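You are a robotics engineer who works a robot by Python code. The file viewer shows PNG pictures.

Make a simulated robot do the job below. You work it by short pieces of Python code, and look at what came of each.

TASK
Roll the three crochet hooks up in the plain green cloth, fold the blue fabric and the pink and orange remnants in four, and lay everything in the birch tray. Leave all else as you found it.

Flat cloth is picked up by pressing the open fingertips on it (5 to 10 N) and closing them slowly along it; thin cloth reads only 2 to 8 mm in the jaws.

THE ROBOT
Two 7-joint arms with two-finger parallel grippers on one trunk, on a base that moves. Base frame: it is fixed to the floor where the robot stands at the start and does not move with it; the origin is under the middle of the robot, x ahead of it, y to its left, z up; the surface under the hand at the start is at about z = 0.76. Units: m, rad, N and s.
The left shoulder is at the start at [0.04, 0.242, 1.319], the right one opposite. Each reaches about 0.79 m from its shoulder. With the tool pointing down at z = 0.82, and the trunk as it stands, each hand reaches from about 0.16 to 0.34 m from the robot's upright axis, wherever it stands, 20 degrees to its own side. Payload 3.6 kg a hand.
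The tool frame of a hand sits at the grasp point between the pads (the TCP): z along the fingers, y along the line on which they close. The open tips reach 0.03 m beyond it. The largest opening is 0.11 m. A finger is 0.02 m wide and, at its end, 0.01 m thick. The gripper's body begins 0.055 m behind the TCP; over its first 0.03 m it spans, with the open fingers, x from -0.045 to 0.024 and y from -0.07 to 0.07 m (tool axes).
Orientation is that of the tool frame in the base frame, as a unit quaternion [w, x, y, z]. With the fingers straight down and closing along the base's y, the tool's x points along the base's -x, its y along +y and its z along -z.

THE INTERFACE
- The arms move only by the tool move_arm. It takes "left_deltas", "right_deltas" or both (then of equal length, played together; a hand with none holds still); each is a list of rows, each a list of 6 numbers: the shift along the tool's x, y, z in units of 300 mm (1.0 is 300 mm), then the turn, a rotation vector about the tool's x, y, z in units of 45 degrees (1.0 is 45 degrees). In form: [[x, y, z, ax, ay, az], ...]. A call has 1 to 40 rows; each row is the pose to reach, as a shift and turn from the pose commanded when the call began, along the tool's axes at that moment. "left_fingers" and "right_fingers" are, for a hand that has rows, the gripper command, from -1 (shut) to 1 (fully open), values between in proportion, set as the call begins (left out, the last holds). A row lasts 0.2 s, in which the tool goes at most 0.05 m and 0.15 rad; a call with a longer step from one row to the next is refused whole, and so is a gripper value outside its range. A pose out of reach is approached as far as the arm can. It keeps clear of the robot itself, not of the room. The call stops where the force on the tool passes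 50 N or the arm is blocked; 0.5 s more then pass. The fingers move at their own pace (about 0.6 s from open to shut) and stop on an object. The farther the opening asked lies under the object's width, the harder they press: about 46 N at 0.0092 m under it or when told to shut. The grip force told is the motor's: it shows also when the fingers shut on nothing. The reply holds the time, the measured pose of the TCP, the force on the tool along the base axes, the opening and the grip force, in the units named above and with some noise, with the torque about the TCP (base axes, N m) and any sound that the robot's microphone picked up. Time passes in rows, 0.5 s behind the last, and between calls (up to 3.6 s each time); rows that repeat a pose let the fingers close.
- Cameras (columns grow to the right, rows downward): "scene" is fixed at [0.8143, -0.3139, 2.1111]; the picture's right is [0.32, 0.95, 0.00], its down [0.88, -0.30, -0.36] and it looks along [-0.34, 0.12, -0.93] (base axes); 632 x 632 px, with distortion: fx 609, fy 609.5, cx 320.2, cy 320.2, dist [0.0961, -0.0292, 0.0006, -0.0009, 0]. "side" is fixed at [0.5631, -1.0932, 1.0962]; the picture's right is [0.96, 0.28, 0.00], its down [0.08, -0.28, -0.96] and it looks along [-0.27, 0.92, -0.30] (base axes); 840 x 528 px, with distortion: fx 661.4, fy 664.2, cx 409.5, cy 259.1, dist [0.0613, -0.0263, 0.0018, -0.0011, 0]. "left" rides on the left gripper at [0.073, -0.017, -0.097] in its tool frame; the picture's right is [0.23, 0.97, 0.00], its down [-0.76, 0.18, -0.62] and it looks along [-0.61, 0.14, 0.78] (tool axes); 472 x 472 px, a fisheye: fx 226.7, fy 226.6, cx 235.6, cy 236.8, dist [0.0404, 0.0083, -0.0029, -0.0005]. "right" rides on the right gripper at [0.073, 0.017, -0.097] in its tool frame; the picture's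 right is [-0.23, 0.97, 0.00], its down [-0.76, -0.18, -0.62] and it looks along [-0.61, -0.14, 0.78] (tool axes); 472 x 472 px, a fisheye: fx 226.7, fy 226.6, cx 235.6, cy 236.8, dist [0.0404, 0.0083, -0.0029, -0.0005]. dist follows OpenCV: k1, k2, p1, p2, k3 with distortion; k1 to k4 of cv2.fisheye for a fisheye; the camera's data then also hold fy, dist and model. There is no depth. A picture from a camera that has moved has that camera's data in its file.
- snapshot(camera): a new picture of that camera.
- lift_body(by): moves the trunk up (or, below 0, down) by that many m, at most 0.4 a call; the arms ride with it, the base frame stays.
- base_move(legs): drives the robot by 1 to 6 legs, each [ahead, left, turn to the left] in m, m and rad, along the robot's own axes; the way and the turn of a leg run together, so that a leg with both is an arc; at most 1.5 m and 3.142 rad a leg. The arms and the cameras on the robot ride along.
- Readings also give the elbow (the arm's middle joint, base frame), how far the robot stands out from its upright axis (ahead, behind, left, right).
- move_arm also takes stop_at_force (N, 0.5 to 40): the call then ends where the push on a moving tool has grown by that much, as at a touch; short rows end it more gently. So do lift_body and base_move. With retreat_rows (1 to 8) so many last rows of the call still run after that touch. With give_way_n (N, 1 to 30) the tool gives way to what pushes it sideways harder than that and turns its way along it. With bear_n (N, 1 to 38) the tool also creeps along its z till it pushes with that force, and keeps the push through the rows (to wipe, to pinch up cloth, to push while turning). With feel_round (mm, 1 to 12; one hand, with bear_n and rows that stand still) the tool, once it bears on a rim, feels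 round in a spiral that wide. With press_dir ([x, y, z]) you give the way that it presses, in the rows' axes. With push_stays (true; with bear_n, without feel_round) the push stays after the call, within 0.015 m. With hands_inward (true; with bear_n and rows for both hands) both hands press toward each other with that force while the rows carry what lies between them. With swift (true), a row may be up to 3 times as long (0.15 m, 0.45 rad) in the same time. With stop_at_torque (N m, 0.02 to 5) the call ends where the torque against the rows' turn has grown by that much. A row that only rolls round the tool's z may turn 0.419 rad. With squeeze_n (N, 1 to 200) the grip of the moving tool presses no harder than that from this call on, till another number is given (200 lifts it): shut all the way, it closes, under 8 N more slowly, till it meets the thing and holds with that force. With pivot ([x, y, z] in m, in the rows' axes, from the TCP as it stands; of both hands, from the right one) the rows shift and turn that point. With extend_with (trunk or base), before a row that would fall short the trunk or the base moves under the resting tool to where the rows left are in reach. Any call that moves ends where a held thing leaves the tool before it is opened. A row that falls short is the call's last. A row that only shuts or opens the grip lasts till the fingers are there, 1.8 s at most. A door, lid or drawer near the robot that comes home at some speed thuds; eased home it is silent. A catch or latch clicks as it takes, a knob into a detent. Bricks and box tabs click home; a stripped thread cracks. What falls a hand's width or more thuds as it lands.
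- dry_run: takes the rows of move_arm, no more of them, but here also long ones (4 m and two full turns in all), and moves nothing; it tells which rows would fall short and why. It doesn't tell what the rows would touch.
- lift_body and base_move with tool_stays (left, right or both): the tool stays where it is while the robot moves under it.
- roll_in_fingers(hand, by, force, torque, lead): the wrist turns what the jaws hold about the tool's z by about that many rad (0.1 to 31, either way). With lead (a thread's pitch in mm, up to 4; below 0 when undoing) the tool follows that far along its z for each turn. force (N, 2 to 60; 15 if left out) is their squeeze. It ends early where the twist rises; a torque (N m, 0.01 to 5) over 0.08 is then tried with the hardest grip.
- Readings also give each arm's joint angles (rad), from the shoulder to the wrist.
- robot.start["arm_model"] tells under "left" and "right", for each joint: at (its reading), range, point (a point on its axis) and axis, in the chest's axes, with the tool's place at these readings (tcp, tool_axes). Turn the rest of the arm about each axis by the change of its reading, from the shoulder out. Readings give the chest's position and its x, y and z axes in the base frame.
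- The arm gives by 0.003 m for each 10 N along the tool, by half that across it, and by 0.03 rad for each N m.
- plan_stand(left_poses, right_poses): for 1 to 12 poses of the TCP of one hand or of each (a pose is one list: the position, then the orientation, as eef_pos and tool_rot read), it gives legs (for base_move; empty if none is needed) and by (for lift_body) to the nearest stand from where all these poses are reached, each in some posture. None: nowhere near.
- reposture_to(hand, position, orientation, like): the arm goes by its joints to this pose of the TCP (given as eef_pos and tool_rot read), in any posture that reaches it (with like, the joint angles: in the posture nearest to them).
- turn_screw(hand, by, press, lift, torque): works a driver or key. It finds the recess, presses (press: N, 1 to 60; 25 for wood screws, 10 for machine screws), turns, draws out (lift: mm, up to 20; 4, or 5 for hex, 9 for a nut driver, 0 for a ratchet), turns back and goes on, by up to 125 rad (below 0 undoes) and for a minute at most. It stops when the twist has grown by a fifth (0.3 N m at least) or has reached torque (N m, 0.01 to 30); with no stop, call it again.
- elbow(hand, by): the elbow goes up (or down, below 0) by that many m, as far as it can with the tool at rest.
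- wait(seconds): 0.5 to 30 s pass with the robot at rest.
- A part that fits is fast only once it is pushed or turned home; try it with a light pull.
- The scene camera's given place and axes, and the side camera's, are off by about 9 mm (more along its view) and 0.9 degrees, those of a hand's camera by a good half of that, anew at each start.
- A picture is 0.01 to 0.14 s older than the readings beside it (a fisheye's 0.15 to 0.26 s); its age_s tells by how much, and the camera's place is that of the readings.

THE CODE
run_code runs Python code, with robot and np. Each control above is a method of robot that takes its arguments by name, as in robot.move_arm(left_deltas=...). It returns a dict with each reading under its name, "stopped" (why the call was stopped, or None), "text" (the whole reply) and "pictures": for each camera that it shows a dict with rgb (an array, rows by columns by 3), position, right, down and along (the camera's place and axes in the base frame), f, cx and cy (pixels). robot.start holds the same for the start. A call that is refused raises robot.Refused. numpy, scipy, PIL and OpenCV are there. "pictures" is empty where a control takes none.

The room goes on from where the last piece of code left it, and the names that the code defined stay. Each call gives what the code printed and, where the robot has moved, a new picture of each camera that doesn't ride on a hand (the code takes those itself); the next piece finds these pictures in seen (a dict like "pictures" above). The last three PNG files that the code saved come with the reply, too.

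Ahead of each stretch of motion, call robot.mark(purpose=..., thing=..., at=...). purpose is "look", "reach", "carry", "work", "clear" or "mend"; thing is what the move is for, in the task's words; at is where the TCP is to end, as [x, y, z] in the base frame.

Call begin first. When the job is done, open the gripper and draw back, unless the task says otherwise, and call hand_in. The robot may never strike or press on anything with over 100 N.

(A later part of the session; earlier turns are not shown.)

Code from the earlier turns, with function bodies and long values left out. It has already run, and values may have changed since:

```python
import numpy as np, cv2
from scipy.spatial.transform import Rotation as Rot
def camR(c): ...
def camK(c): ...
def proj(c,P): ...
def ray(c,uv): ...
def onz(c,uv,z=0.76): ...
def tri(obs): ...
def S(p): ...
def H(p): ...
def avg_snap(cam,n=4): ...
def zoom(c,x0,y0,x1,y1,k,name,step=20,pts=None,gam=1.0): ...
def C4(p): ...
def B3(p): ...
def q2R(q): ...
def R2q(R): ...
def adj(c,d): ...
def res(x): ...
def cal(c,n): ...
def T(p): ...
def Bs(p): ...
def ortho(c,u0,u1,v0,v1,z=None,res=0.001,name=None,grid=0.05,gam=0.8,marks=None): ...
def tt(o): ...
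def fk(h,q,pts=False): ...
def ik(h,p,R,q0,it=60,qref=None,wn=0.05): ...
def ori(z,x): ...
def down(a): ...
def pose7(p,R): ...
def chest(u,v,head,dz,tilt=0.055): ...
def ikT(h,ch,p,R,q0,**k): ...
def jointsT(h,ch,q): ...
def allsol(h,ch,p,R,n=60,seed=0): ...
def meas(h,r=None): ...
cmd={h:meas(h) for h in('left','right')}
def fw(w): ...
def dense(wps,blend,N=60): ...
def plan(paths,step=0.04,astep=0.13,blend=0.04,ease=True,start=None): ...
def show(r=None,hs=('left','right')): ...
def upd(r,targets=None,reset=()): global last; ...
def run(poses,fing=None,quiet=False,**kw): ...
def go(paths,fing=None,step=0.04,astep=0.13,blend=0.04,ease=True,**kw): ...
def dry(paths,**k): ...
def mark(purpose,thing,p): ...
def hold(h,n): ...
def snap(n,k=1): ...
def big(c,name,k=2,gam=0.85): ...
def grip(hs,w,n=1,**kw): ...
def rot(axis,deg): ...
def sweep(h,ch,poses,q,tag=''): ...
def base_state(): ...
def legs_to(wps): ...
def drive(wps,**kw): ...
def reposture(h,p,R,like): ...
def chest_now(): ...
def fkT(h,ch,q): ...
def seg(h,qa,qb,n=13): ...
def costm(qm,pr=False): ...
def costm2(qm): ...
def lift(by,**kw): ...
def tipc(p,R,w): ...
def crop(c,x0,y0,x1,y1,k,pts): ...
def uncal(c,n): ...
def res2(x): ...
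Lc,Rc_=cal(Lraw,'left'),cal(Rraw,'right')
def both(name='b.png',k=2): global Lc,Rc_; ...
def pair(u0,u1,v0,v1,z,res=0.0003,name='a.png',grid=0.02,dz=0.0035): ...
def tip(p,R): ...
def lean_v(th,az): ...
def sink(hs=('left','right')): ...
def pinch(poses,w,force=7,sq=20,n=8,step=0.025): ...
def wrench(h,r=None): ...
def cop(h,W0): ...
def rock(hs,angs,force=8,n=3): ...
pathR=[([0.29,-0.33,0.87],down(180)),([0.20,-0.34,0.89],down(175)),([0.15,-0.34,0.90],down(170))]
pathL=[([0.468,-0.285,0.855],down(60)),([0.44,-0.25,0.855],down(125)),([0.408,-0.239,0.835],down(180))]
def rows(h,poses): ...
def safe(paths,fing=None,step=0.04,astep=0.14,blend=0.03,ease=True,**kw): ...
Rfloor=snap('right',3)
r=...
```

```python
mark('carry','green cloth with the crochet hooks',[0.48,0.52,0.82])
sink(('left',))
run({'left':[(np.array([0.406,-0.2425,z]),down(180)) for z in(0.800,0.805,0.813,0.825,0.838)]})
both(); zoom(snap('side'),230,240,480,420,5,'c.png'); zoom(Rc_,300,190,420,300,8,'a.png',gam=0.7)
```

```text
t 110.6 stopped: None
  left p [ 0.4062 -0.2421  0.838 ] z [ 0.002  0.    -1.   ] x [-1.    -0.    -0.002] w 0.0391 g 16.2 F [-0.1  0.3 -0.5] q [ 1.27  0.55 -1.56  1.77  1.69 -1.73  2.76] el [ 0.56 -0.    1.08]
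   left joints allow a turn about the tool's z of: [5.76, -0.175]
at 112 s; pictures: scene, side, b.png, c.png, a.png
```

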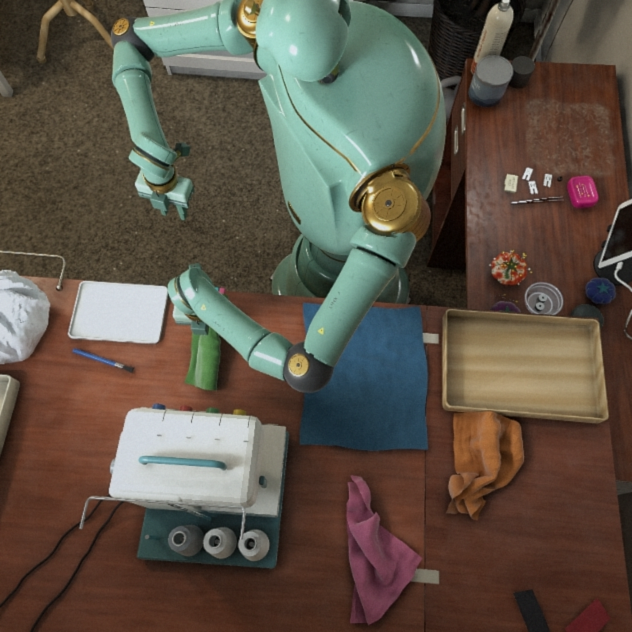

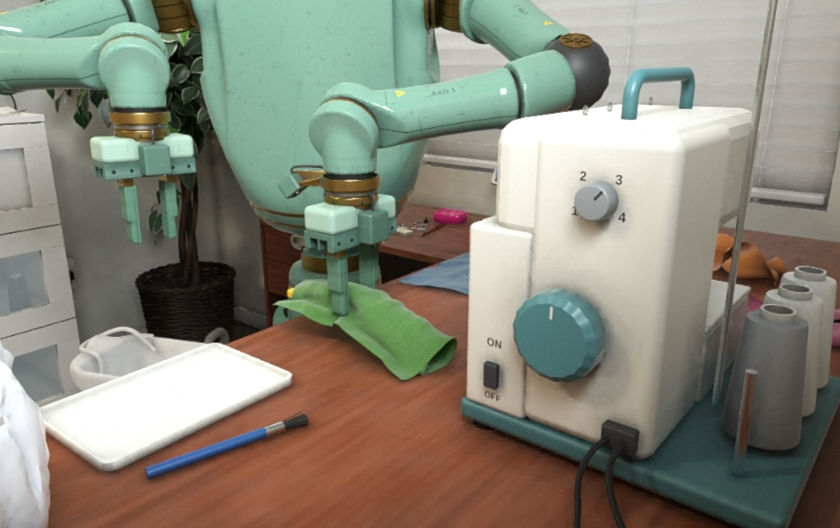

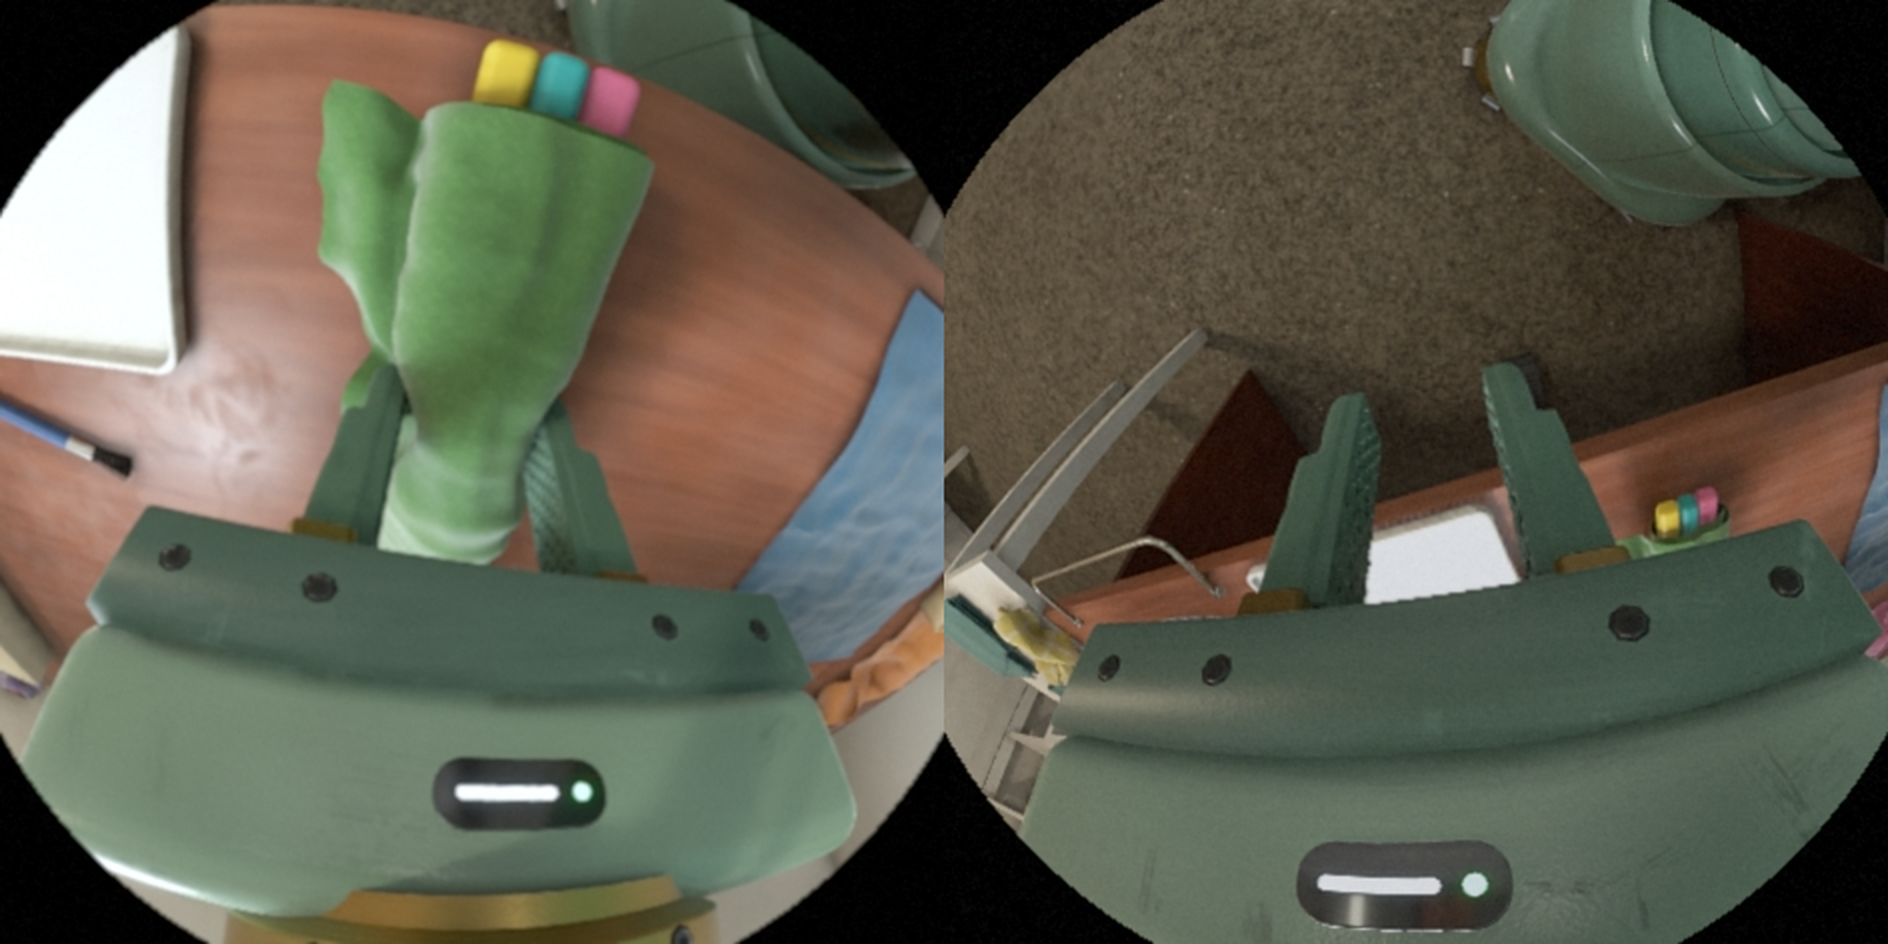

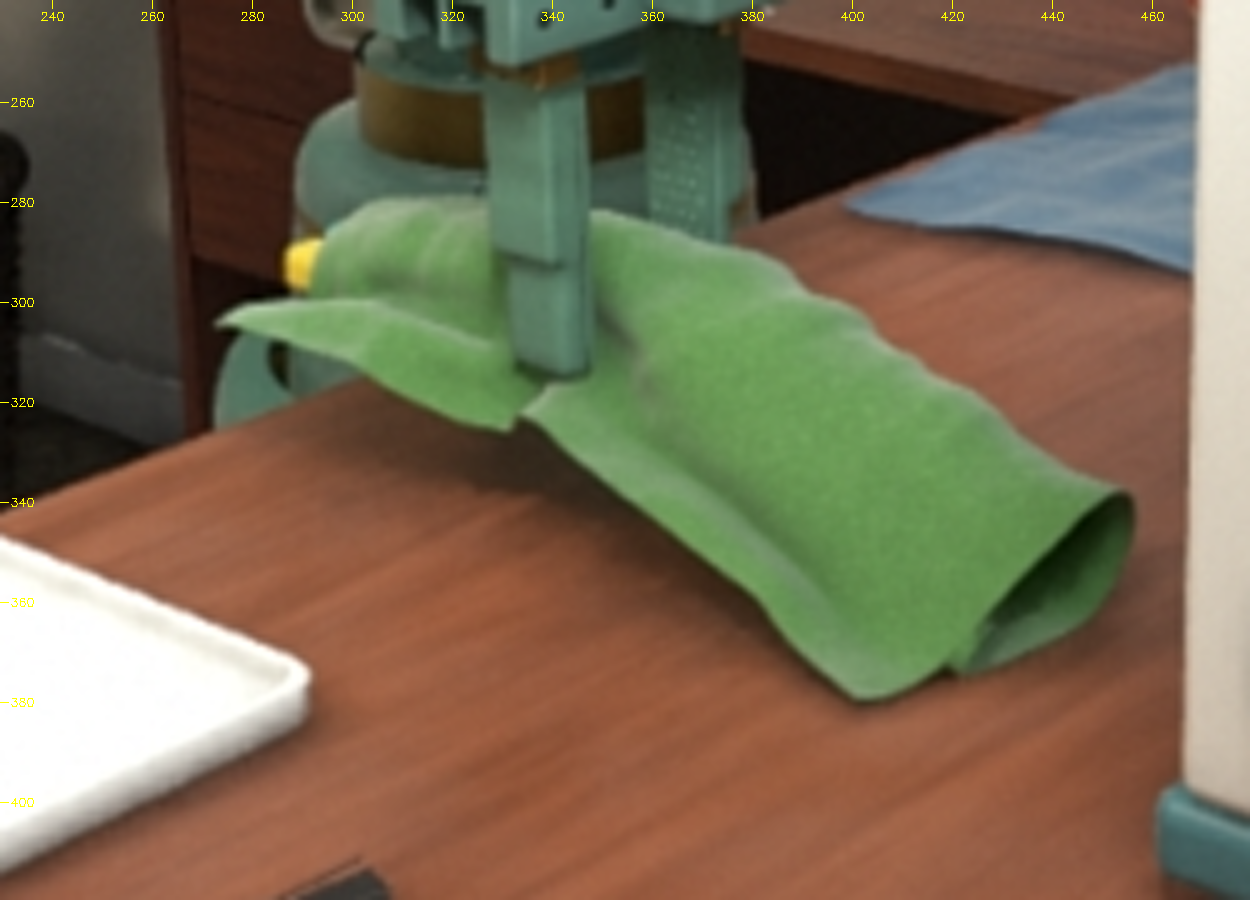

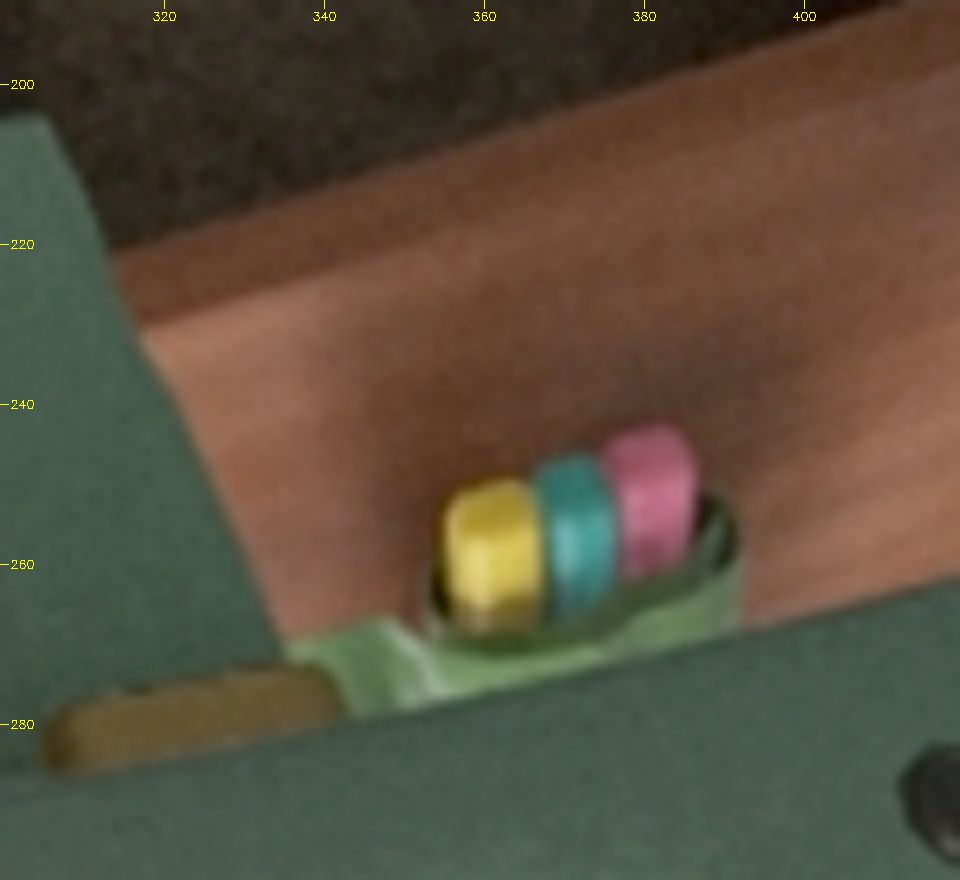

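```python
print('teal end',tt([(Lc,H((568,54))),(Rc_,(371.5,248))]),'yellow',tt([(Lc,H((512,43))),(Rc_,(362,251))]),'pink',tt([(Lc,H((620,73))),(Rc_,(381.5,244))]))
mark('mend','green cloth with the crochet hooks',[0.43,-0.2425,0.797])
run({'left':[(np.array([u,-0.2425,z]),down(180)) for u,z in((0.408,0.830),(0.411,0.818),(0.412,0.808),(0.412,0.802),(0.412,0.799))]})
both(); zoom(snap('side'),230,270,480,420,5,'c.png'); zoom(Rc_,300,190,420,300,8,'a.png',gam=0.7)
```

```text
teal end (array([ 0.297 , -0.236 ,  0.8076]), [array([10.2,  0.7]), array([-4. ,  1.4])]) yellow (array([ 0.2979, -0.2493,  0.8072]), [array([12.4,  0.2]), array([-4.6,  2. ])]) pink (array([ 0.2969, -0.2216,  0.8063]), [array([9.3, 1.2]), array([-3.9,  1. ])])
t 113.3 stopped: None
  left p [ 0.4117 -0.2419  0.7998] z [ 0.001 -0.004 -1.   ] x [-1.    -0.    -0.001] w 0.0393 g 17.5 F [-0.4 -0.3  1. ] q [ 1.2   0.54 -1.56  1.69  1.59 -1.65  2.68] el [0.55 0.   1.06]
   left joints allow a turn about the tool's z of: [5.585, -0.349]
at 114 s; pictures: scene, side, b.png, c.png, a.png
```

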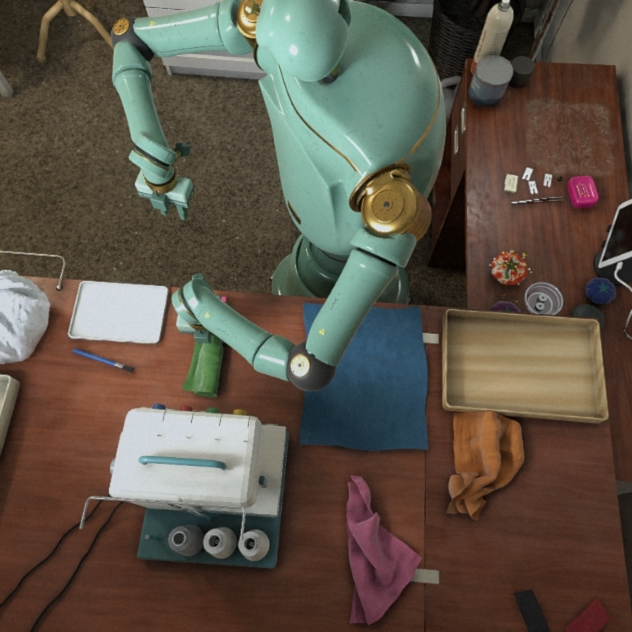

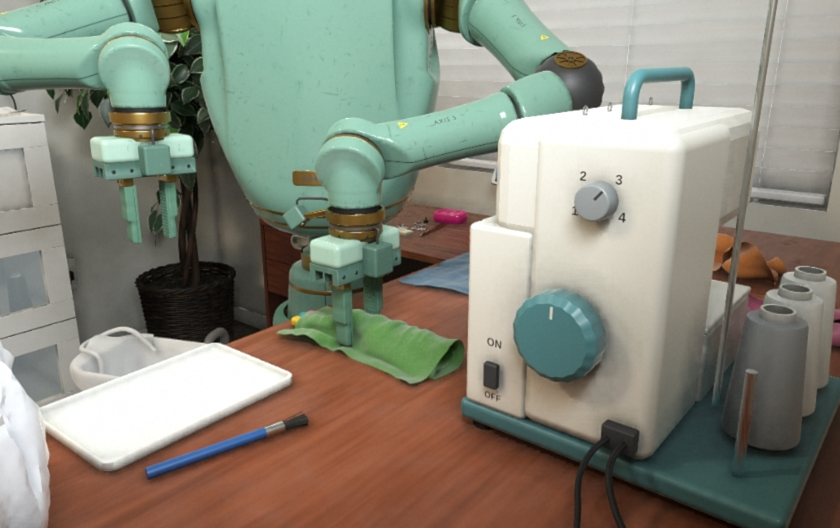

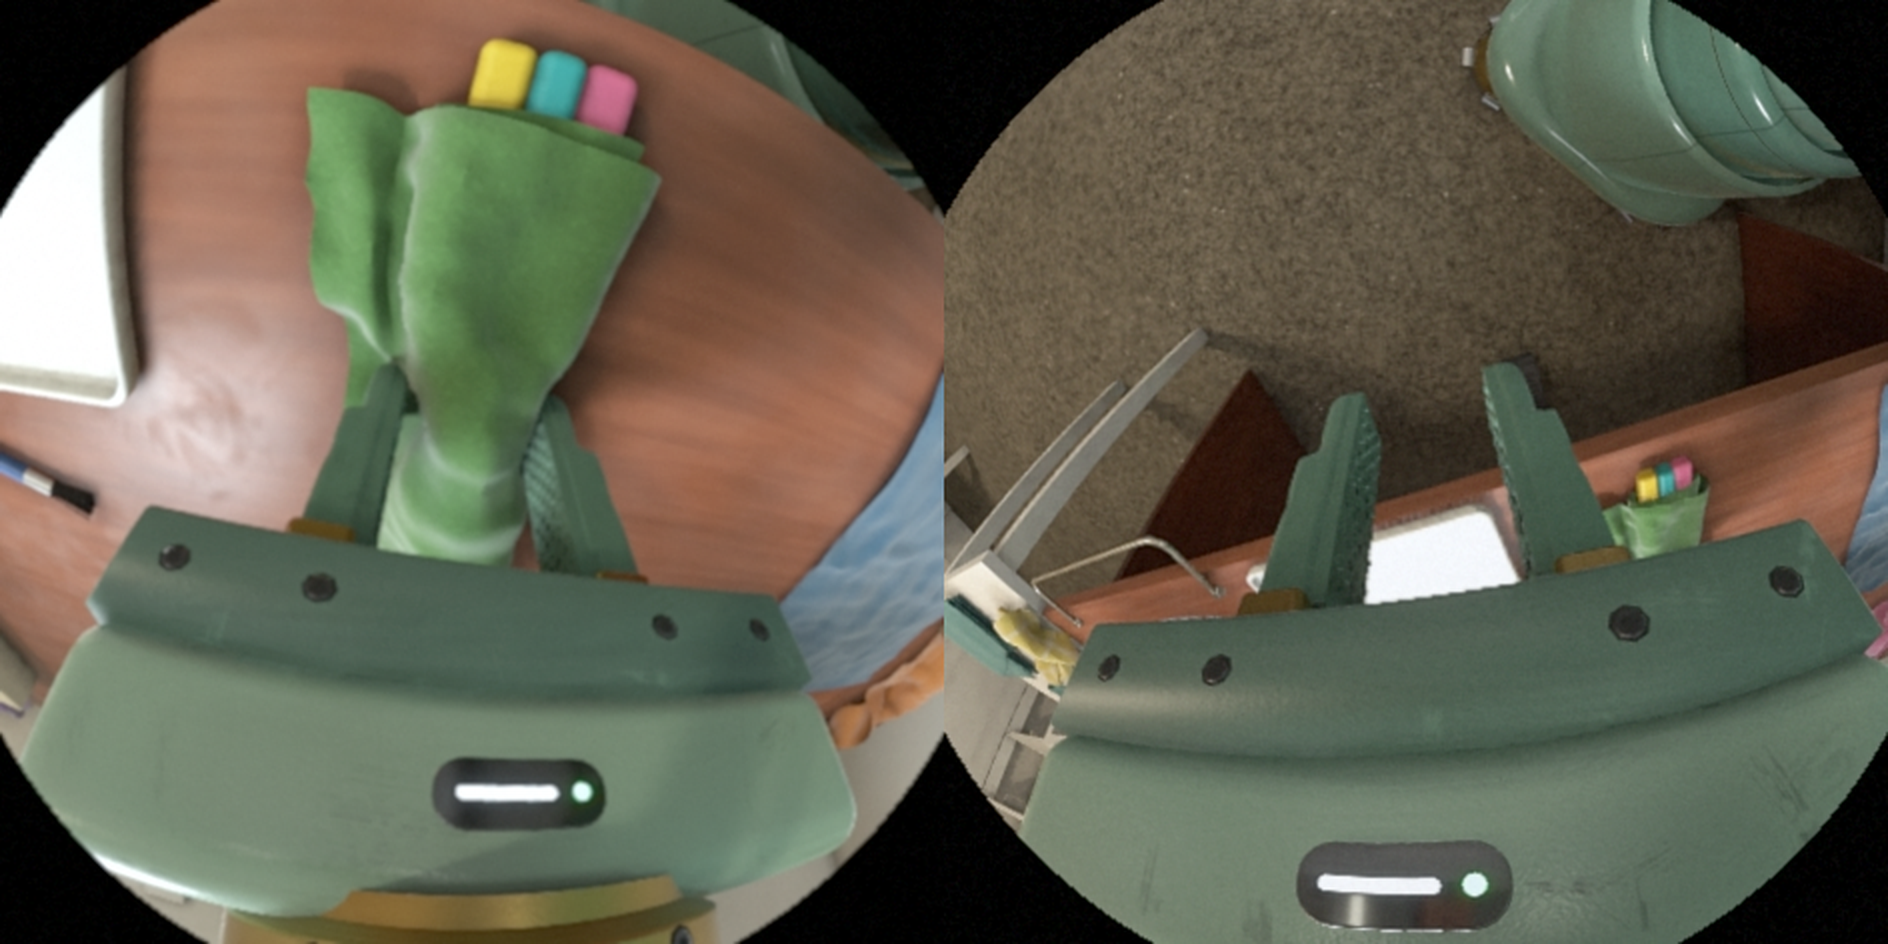

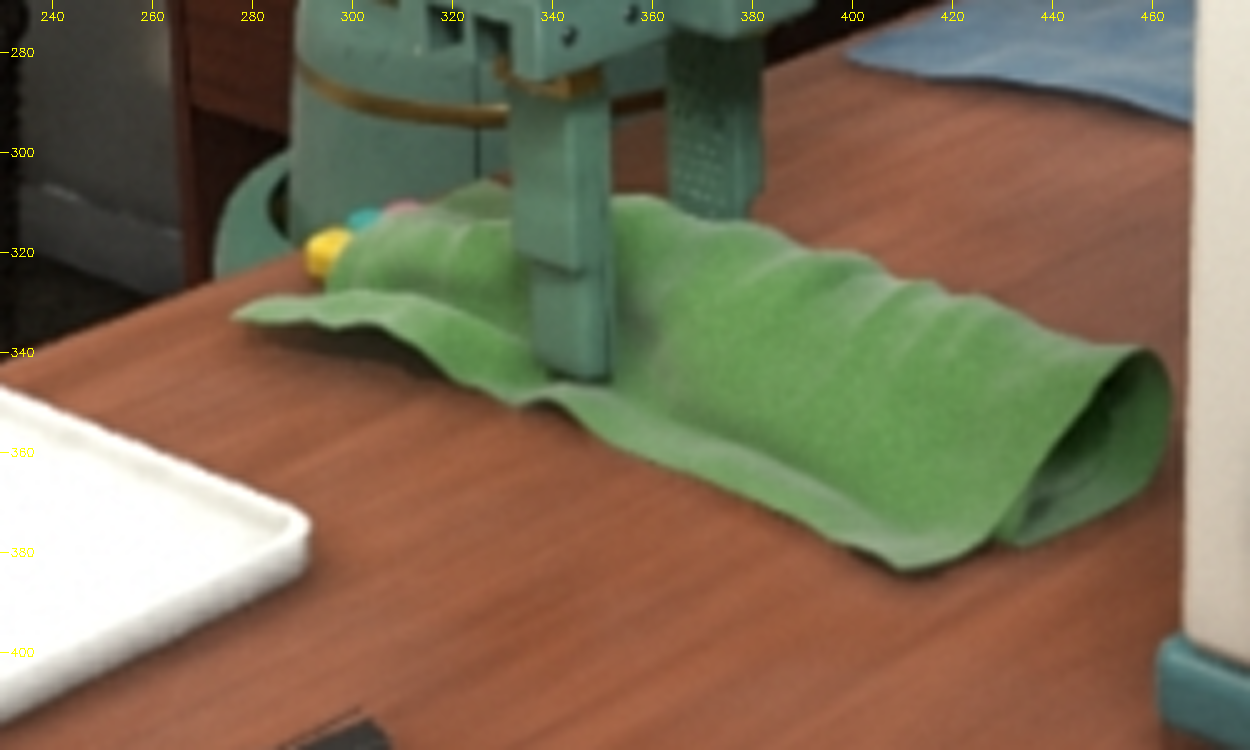

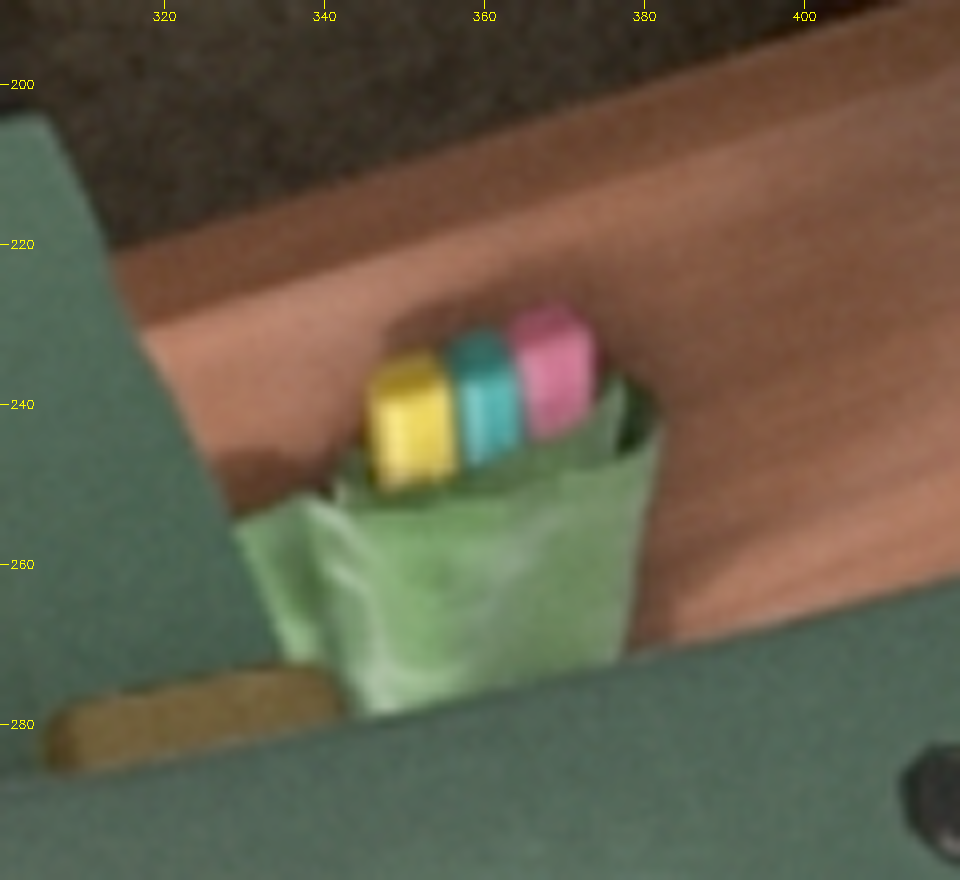

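```python
p0=meas('left')[0]
run({'left':[(p0+[0,0,z],down(180)) for z in(0.0,0.001,0.002,0.008,0.022)]},{'left':0.066},quiet=True)
mark('mend','green cloth with the crochet hooks',[0.445,-0.289,0.794])
safe({'left':[([0.43,-0.26,0.845],down(140)),([0.447,-0.285,0.835],down(90))],'right':[([0.23,-0.28,0.87],down(178)),([0.300,-0.226,0.835],down(180))]},{'left':0.085,'right':0.056})
both(); zoom(snap('side'),230,270,480,420,5,'c.png'); pair(0.27,0.57,-0.34,-0.16,0.769)
```

```text
t 122.6 stopped: None
  left p [ 0.447  -0.285   0.8348] z [ 0.     0.007 -1.   ] x [-0.     1.     0.007] w 0.0853 g 0.1 F [-0.2  0.  -0.2] q [ 1.24  0.48 -1.44  1.51  1.71 -1.76  0.99] el [ 0.55 -0.02  1.07]
  right p [ 0.3004 -0.2258  0.8353] z [-0.002 -0.    -1.   ] x [-1.     0.006  0.002] w 0.0559 g 0.1 F [0. 0. 0.] q [ 1.19  0.11 -1.57  1.67  1.67 -1.91  1.19] el [ 0.04 -0.36  1.04]
   left joints allow a turn about the tool's z of: [4.014, -1.92] | right joints allow a turn about the tool's z of: [1.745, -4.189]
at 123 s; pictures: scene, side, b.png, c.png, a.png
```

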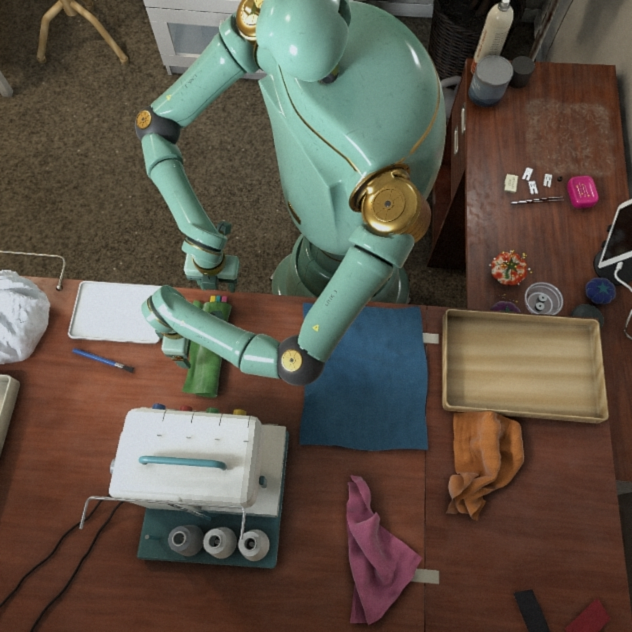

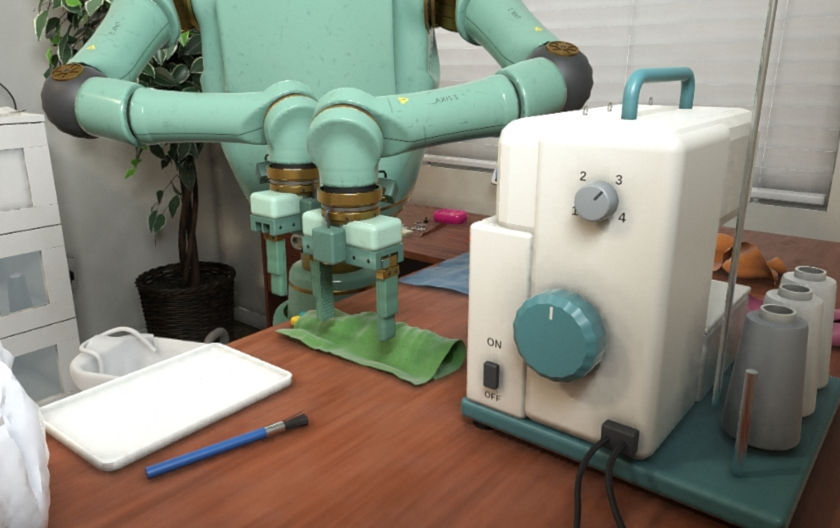

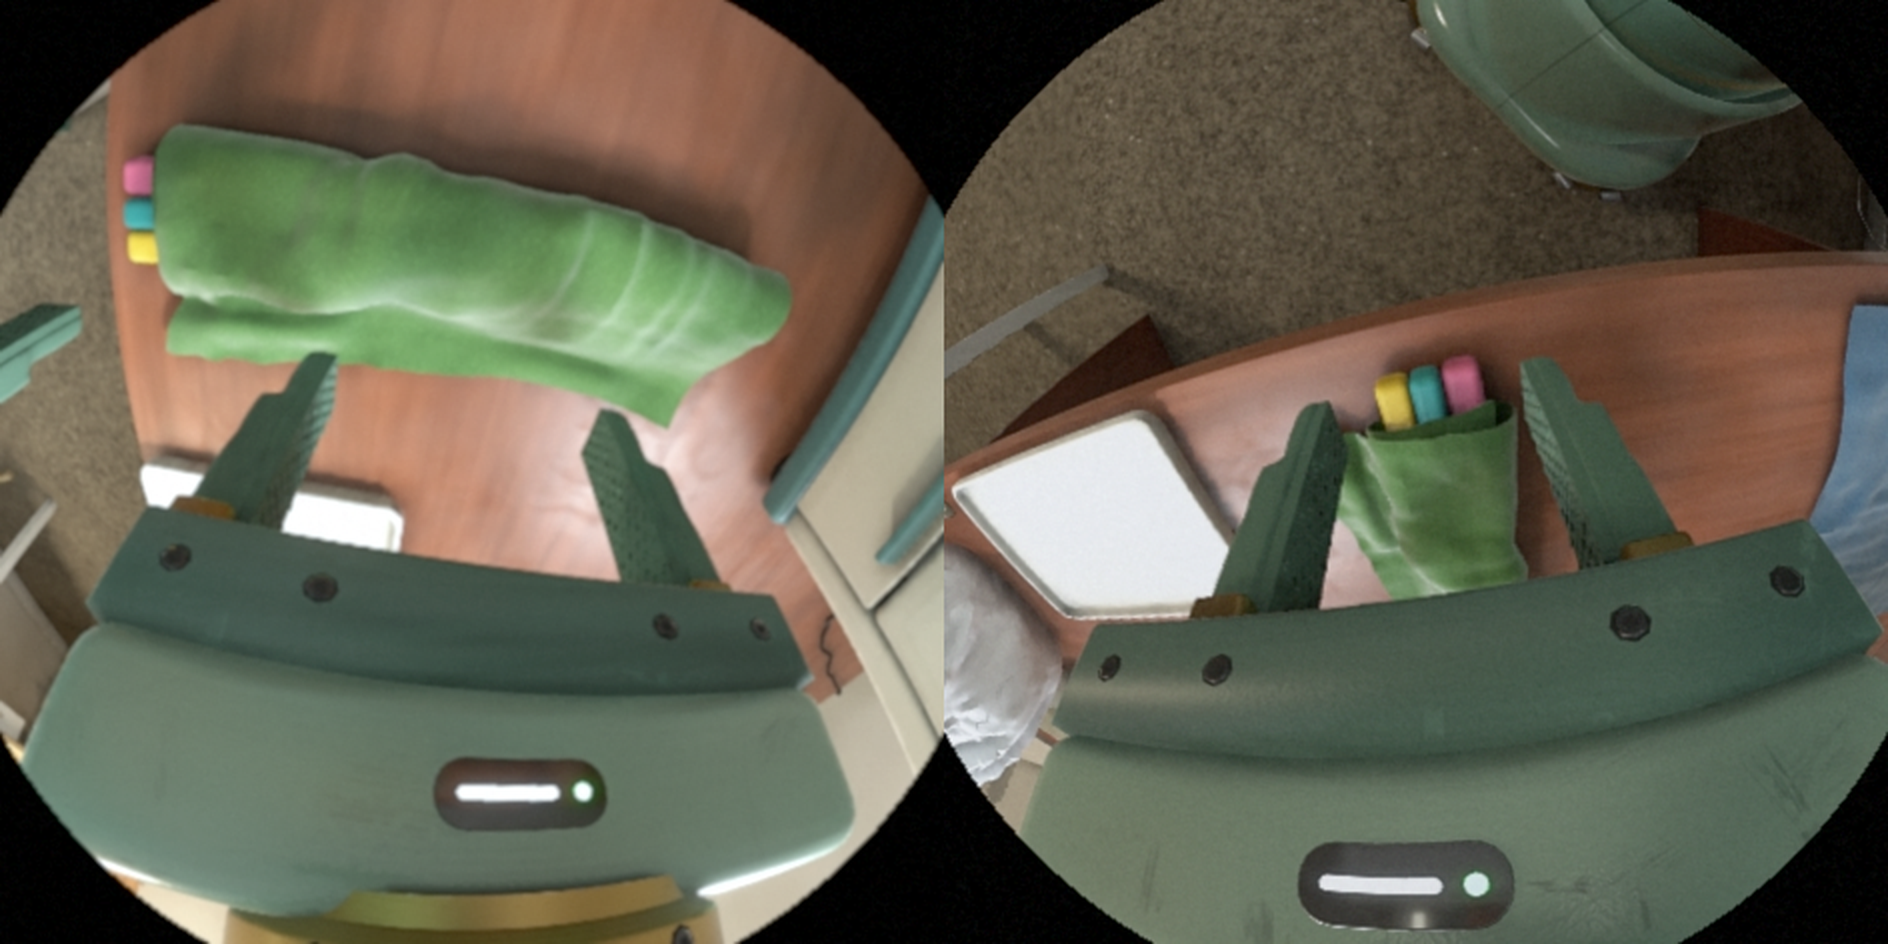

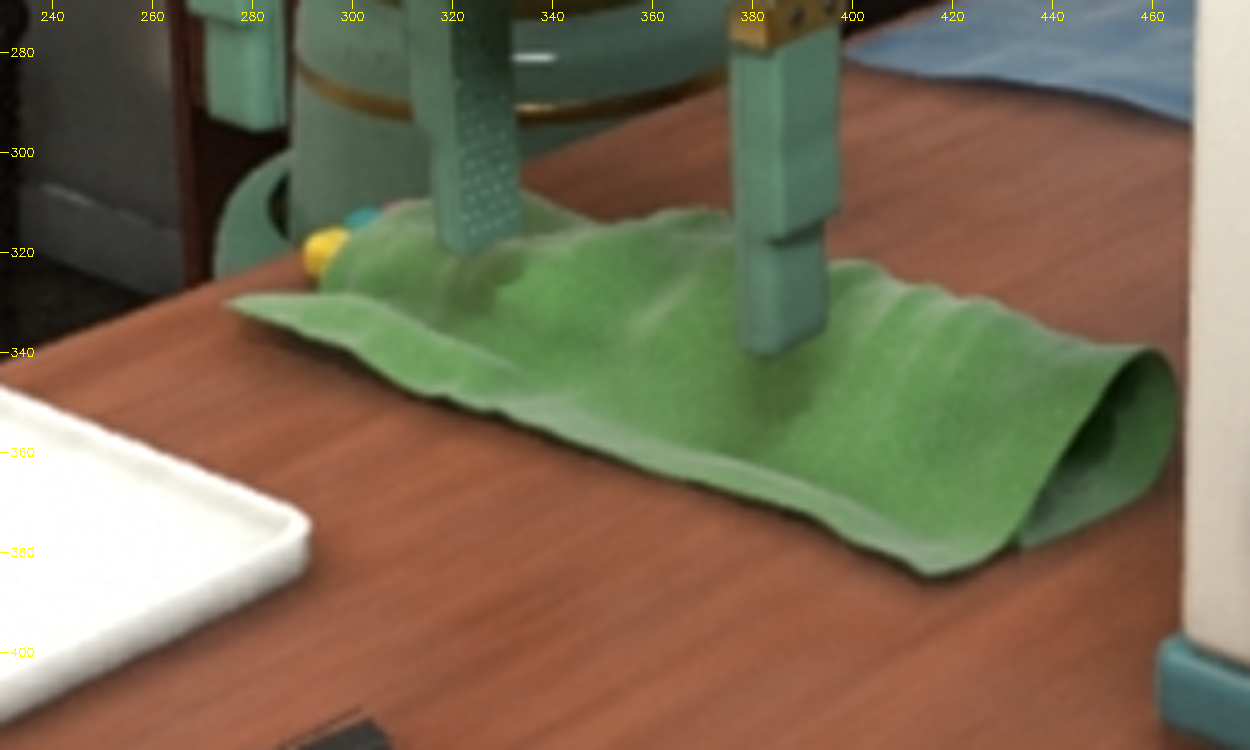

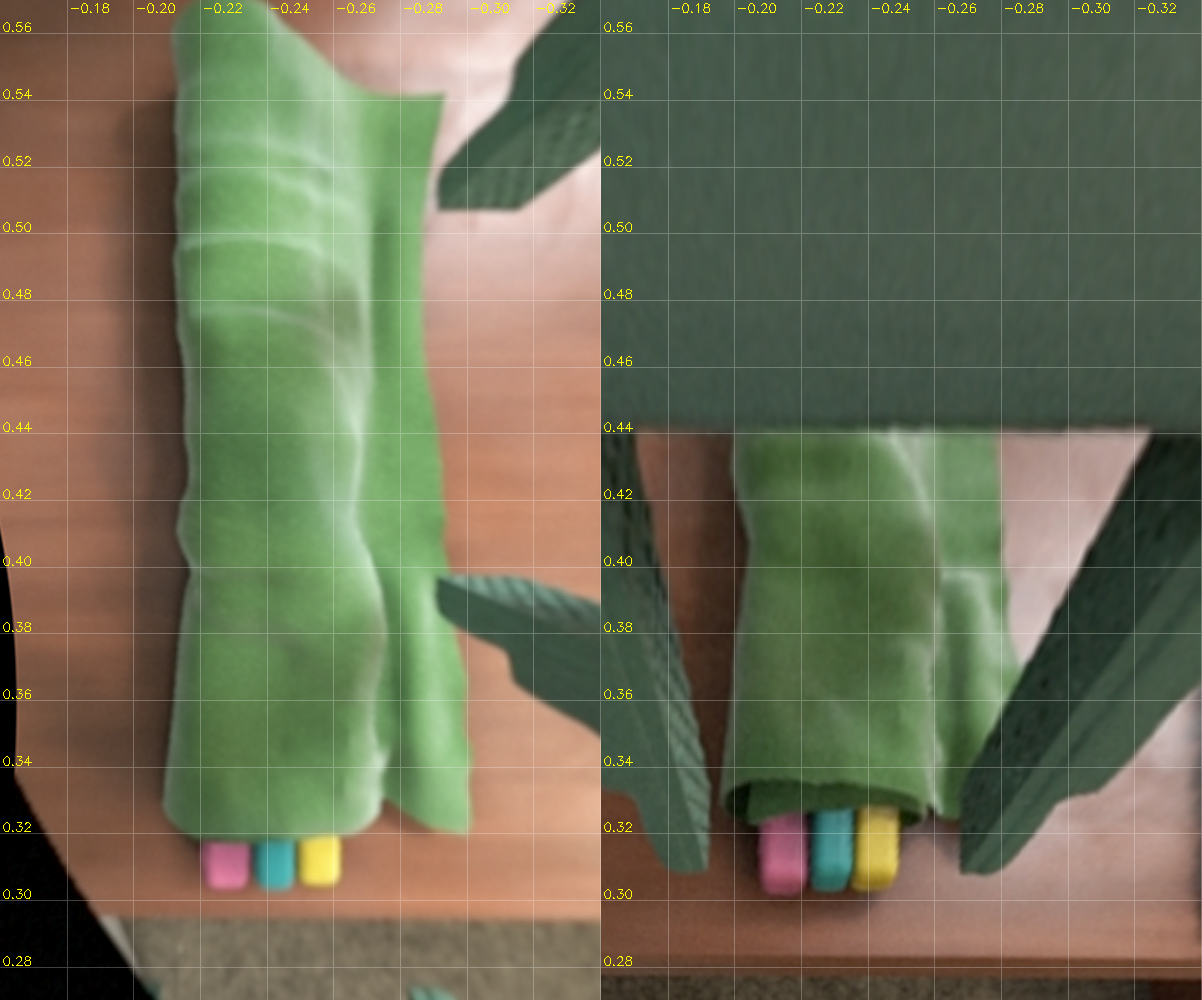

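```python
import inspect
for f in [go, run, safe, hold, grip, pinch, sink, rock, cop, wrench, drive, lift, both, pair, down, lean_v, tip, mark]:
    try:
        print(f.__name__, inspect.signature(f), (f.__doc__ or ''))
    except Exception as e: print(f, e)
show()
both('b.png')
s=snap('scene'); 
ortho(s,0.25,1.05,-0.45,0.70,0.76,res=0.0012,name='c.png') if True else None
pair(0.26,0.58,-0.34,-0.16,0.77)
```

```text
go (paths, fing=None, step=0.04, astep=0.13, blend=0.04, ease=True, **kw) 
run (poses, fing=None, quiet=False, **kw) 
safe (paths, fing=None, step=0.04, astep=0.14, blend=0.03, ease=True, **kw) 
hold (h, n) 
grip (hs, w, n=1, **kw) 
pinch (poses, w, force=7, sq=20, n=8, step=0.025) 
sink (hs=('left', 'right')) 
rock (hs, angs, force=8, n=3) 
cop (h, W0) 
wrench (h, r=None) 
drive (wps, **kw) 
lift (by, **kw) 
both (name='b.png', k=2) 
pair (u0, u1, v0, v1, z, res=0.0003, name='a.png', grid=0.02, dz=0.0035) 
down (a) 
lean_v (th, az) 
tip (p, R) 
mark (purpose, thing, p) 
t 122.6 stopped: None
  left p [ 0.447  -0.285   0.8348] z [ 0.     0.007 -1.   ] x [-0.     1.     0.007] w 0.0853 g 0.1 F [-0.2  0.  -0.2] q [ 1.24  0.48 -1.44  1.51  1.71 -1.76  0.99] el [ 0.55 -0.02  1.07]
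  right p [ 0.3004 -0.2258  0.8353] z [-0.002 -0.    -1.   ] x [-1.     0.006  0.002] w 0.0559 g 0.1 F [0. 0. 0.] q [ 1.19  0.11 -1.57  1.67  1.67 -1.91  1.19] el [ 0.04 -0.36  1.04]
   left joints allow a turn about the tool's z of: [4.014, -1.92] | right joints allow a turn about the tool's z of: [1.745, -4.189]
at 123 s; pictures: b.png, c.png, a.png
```

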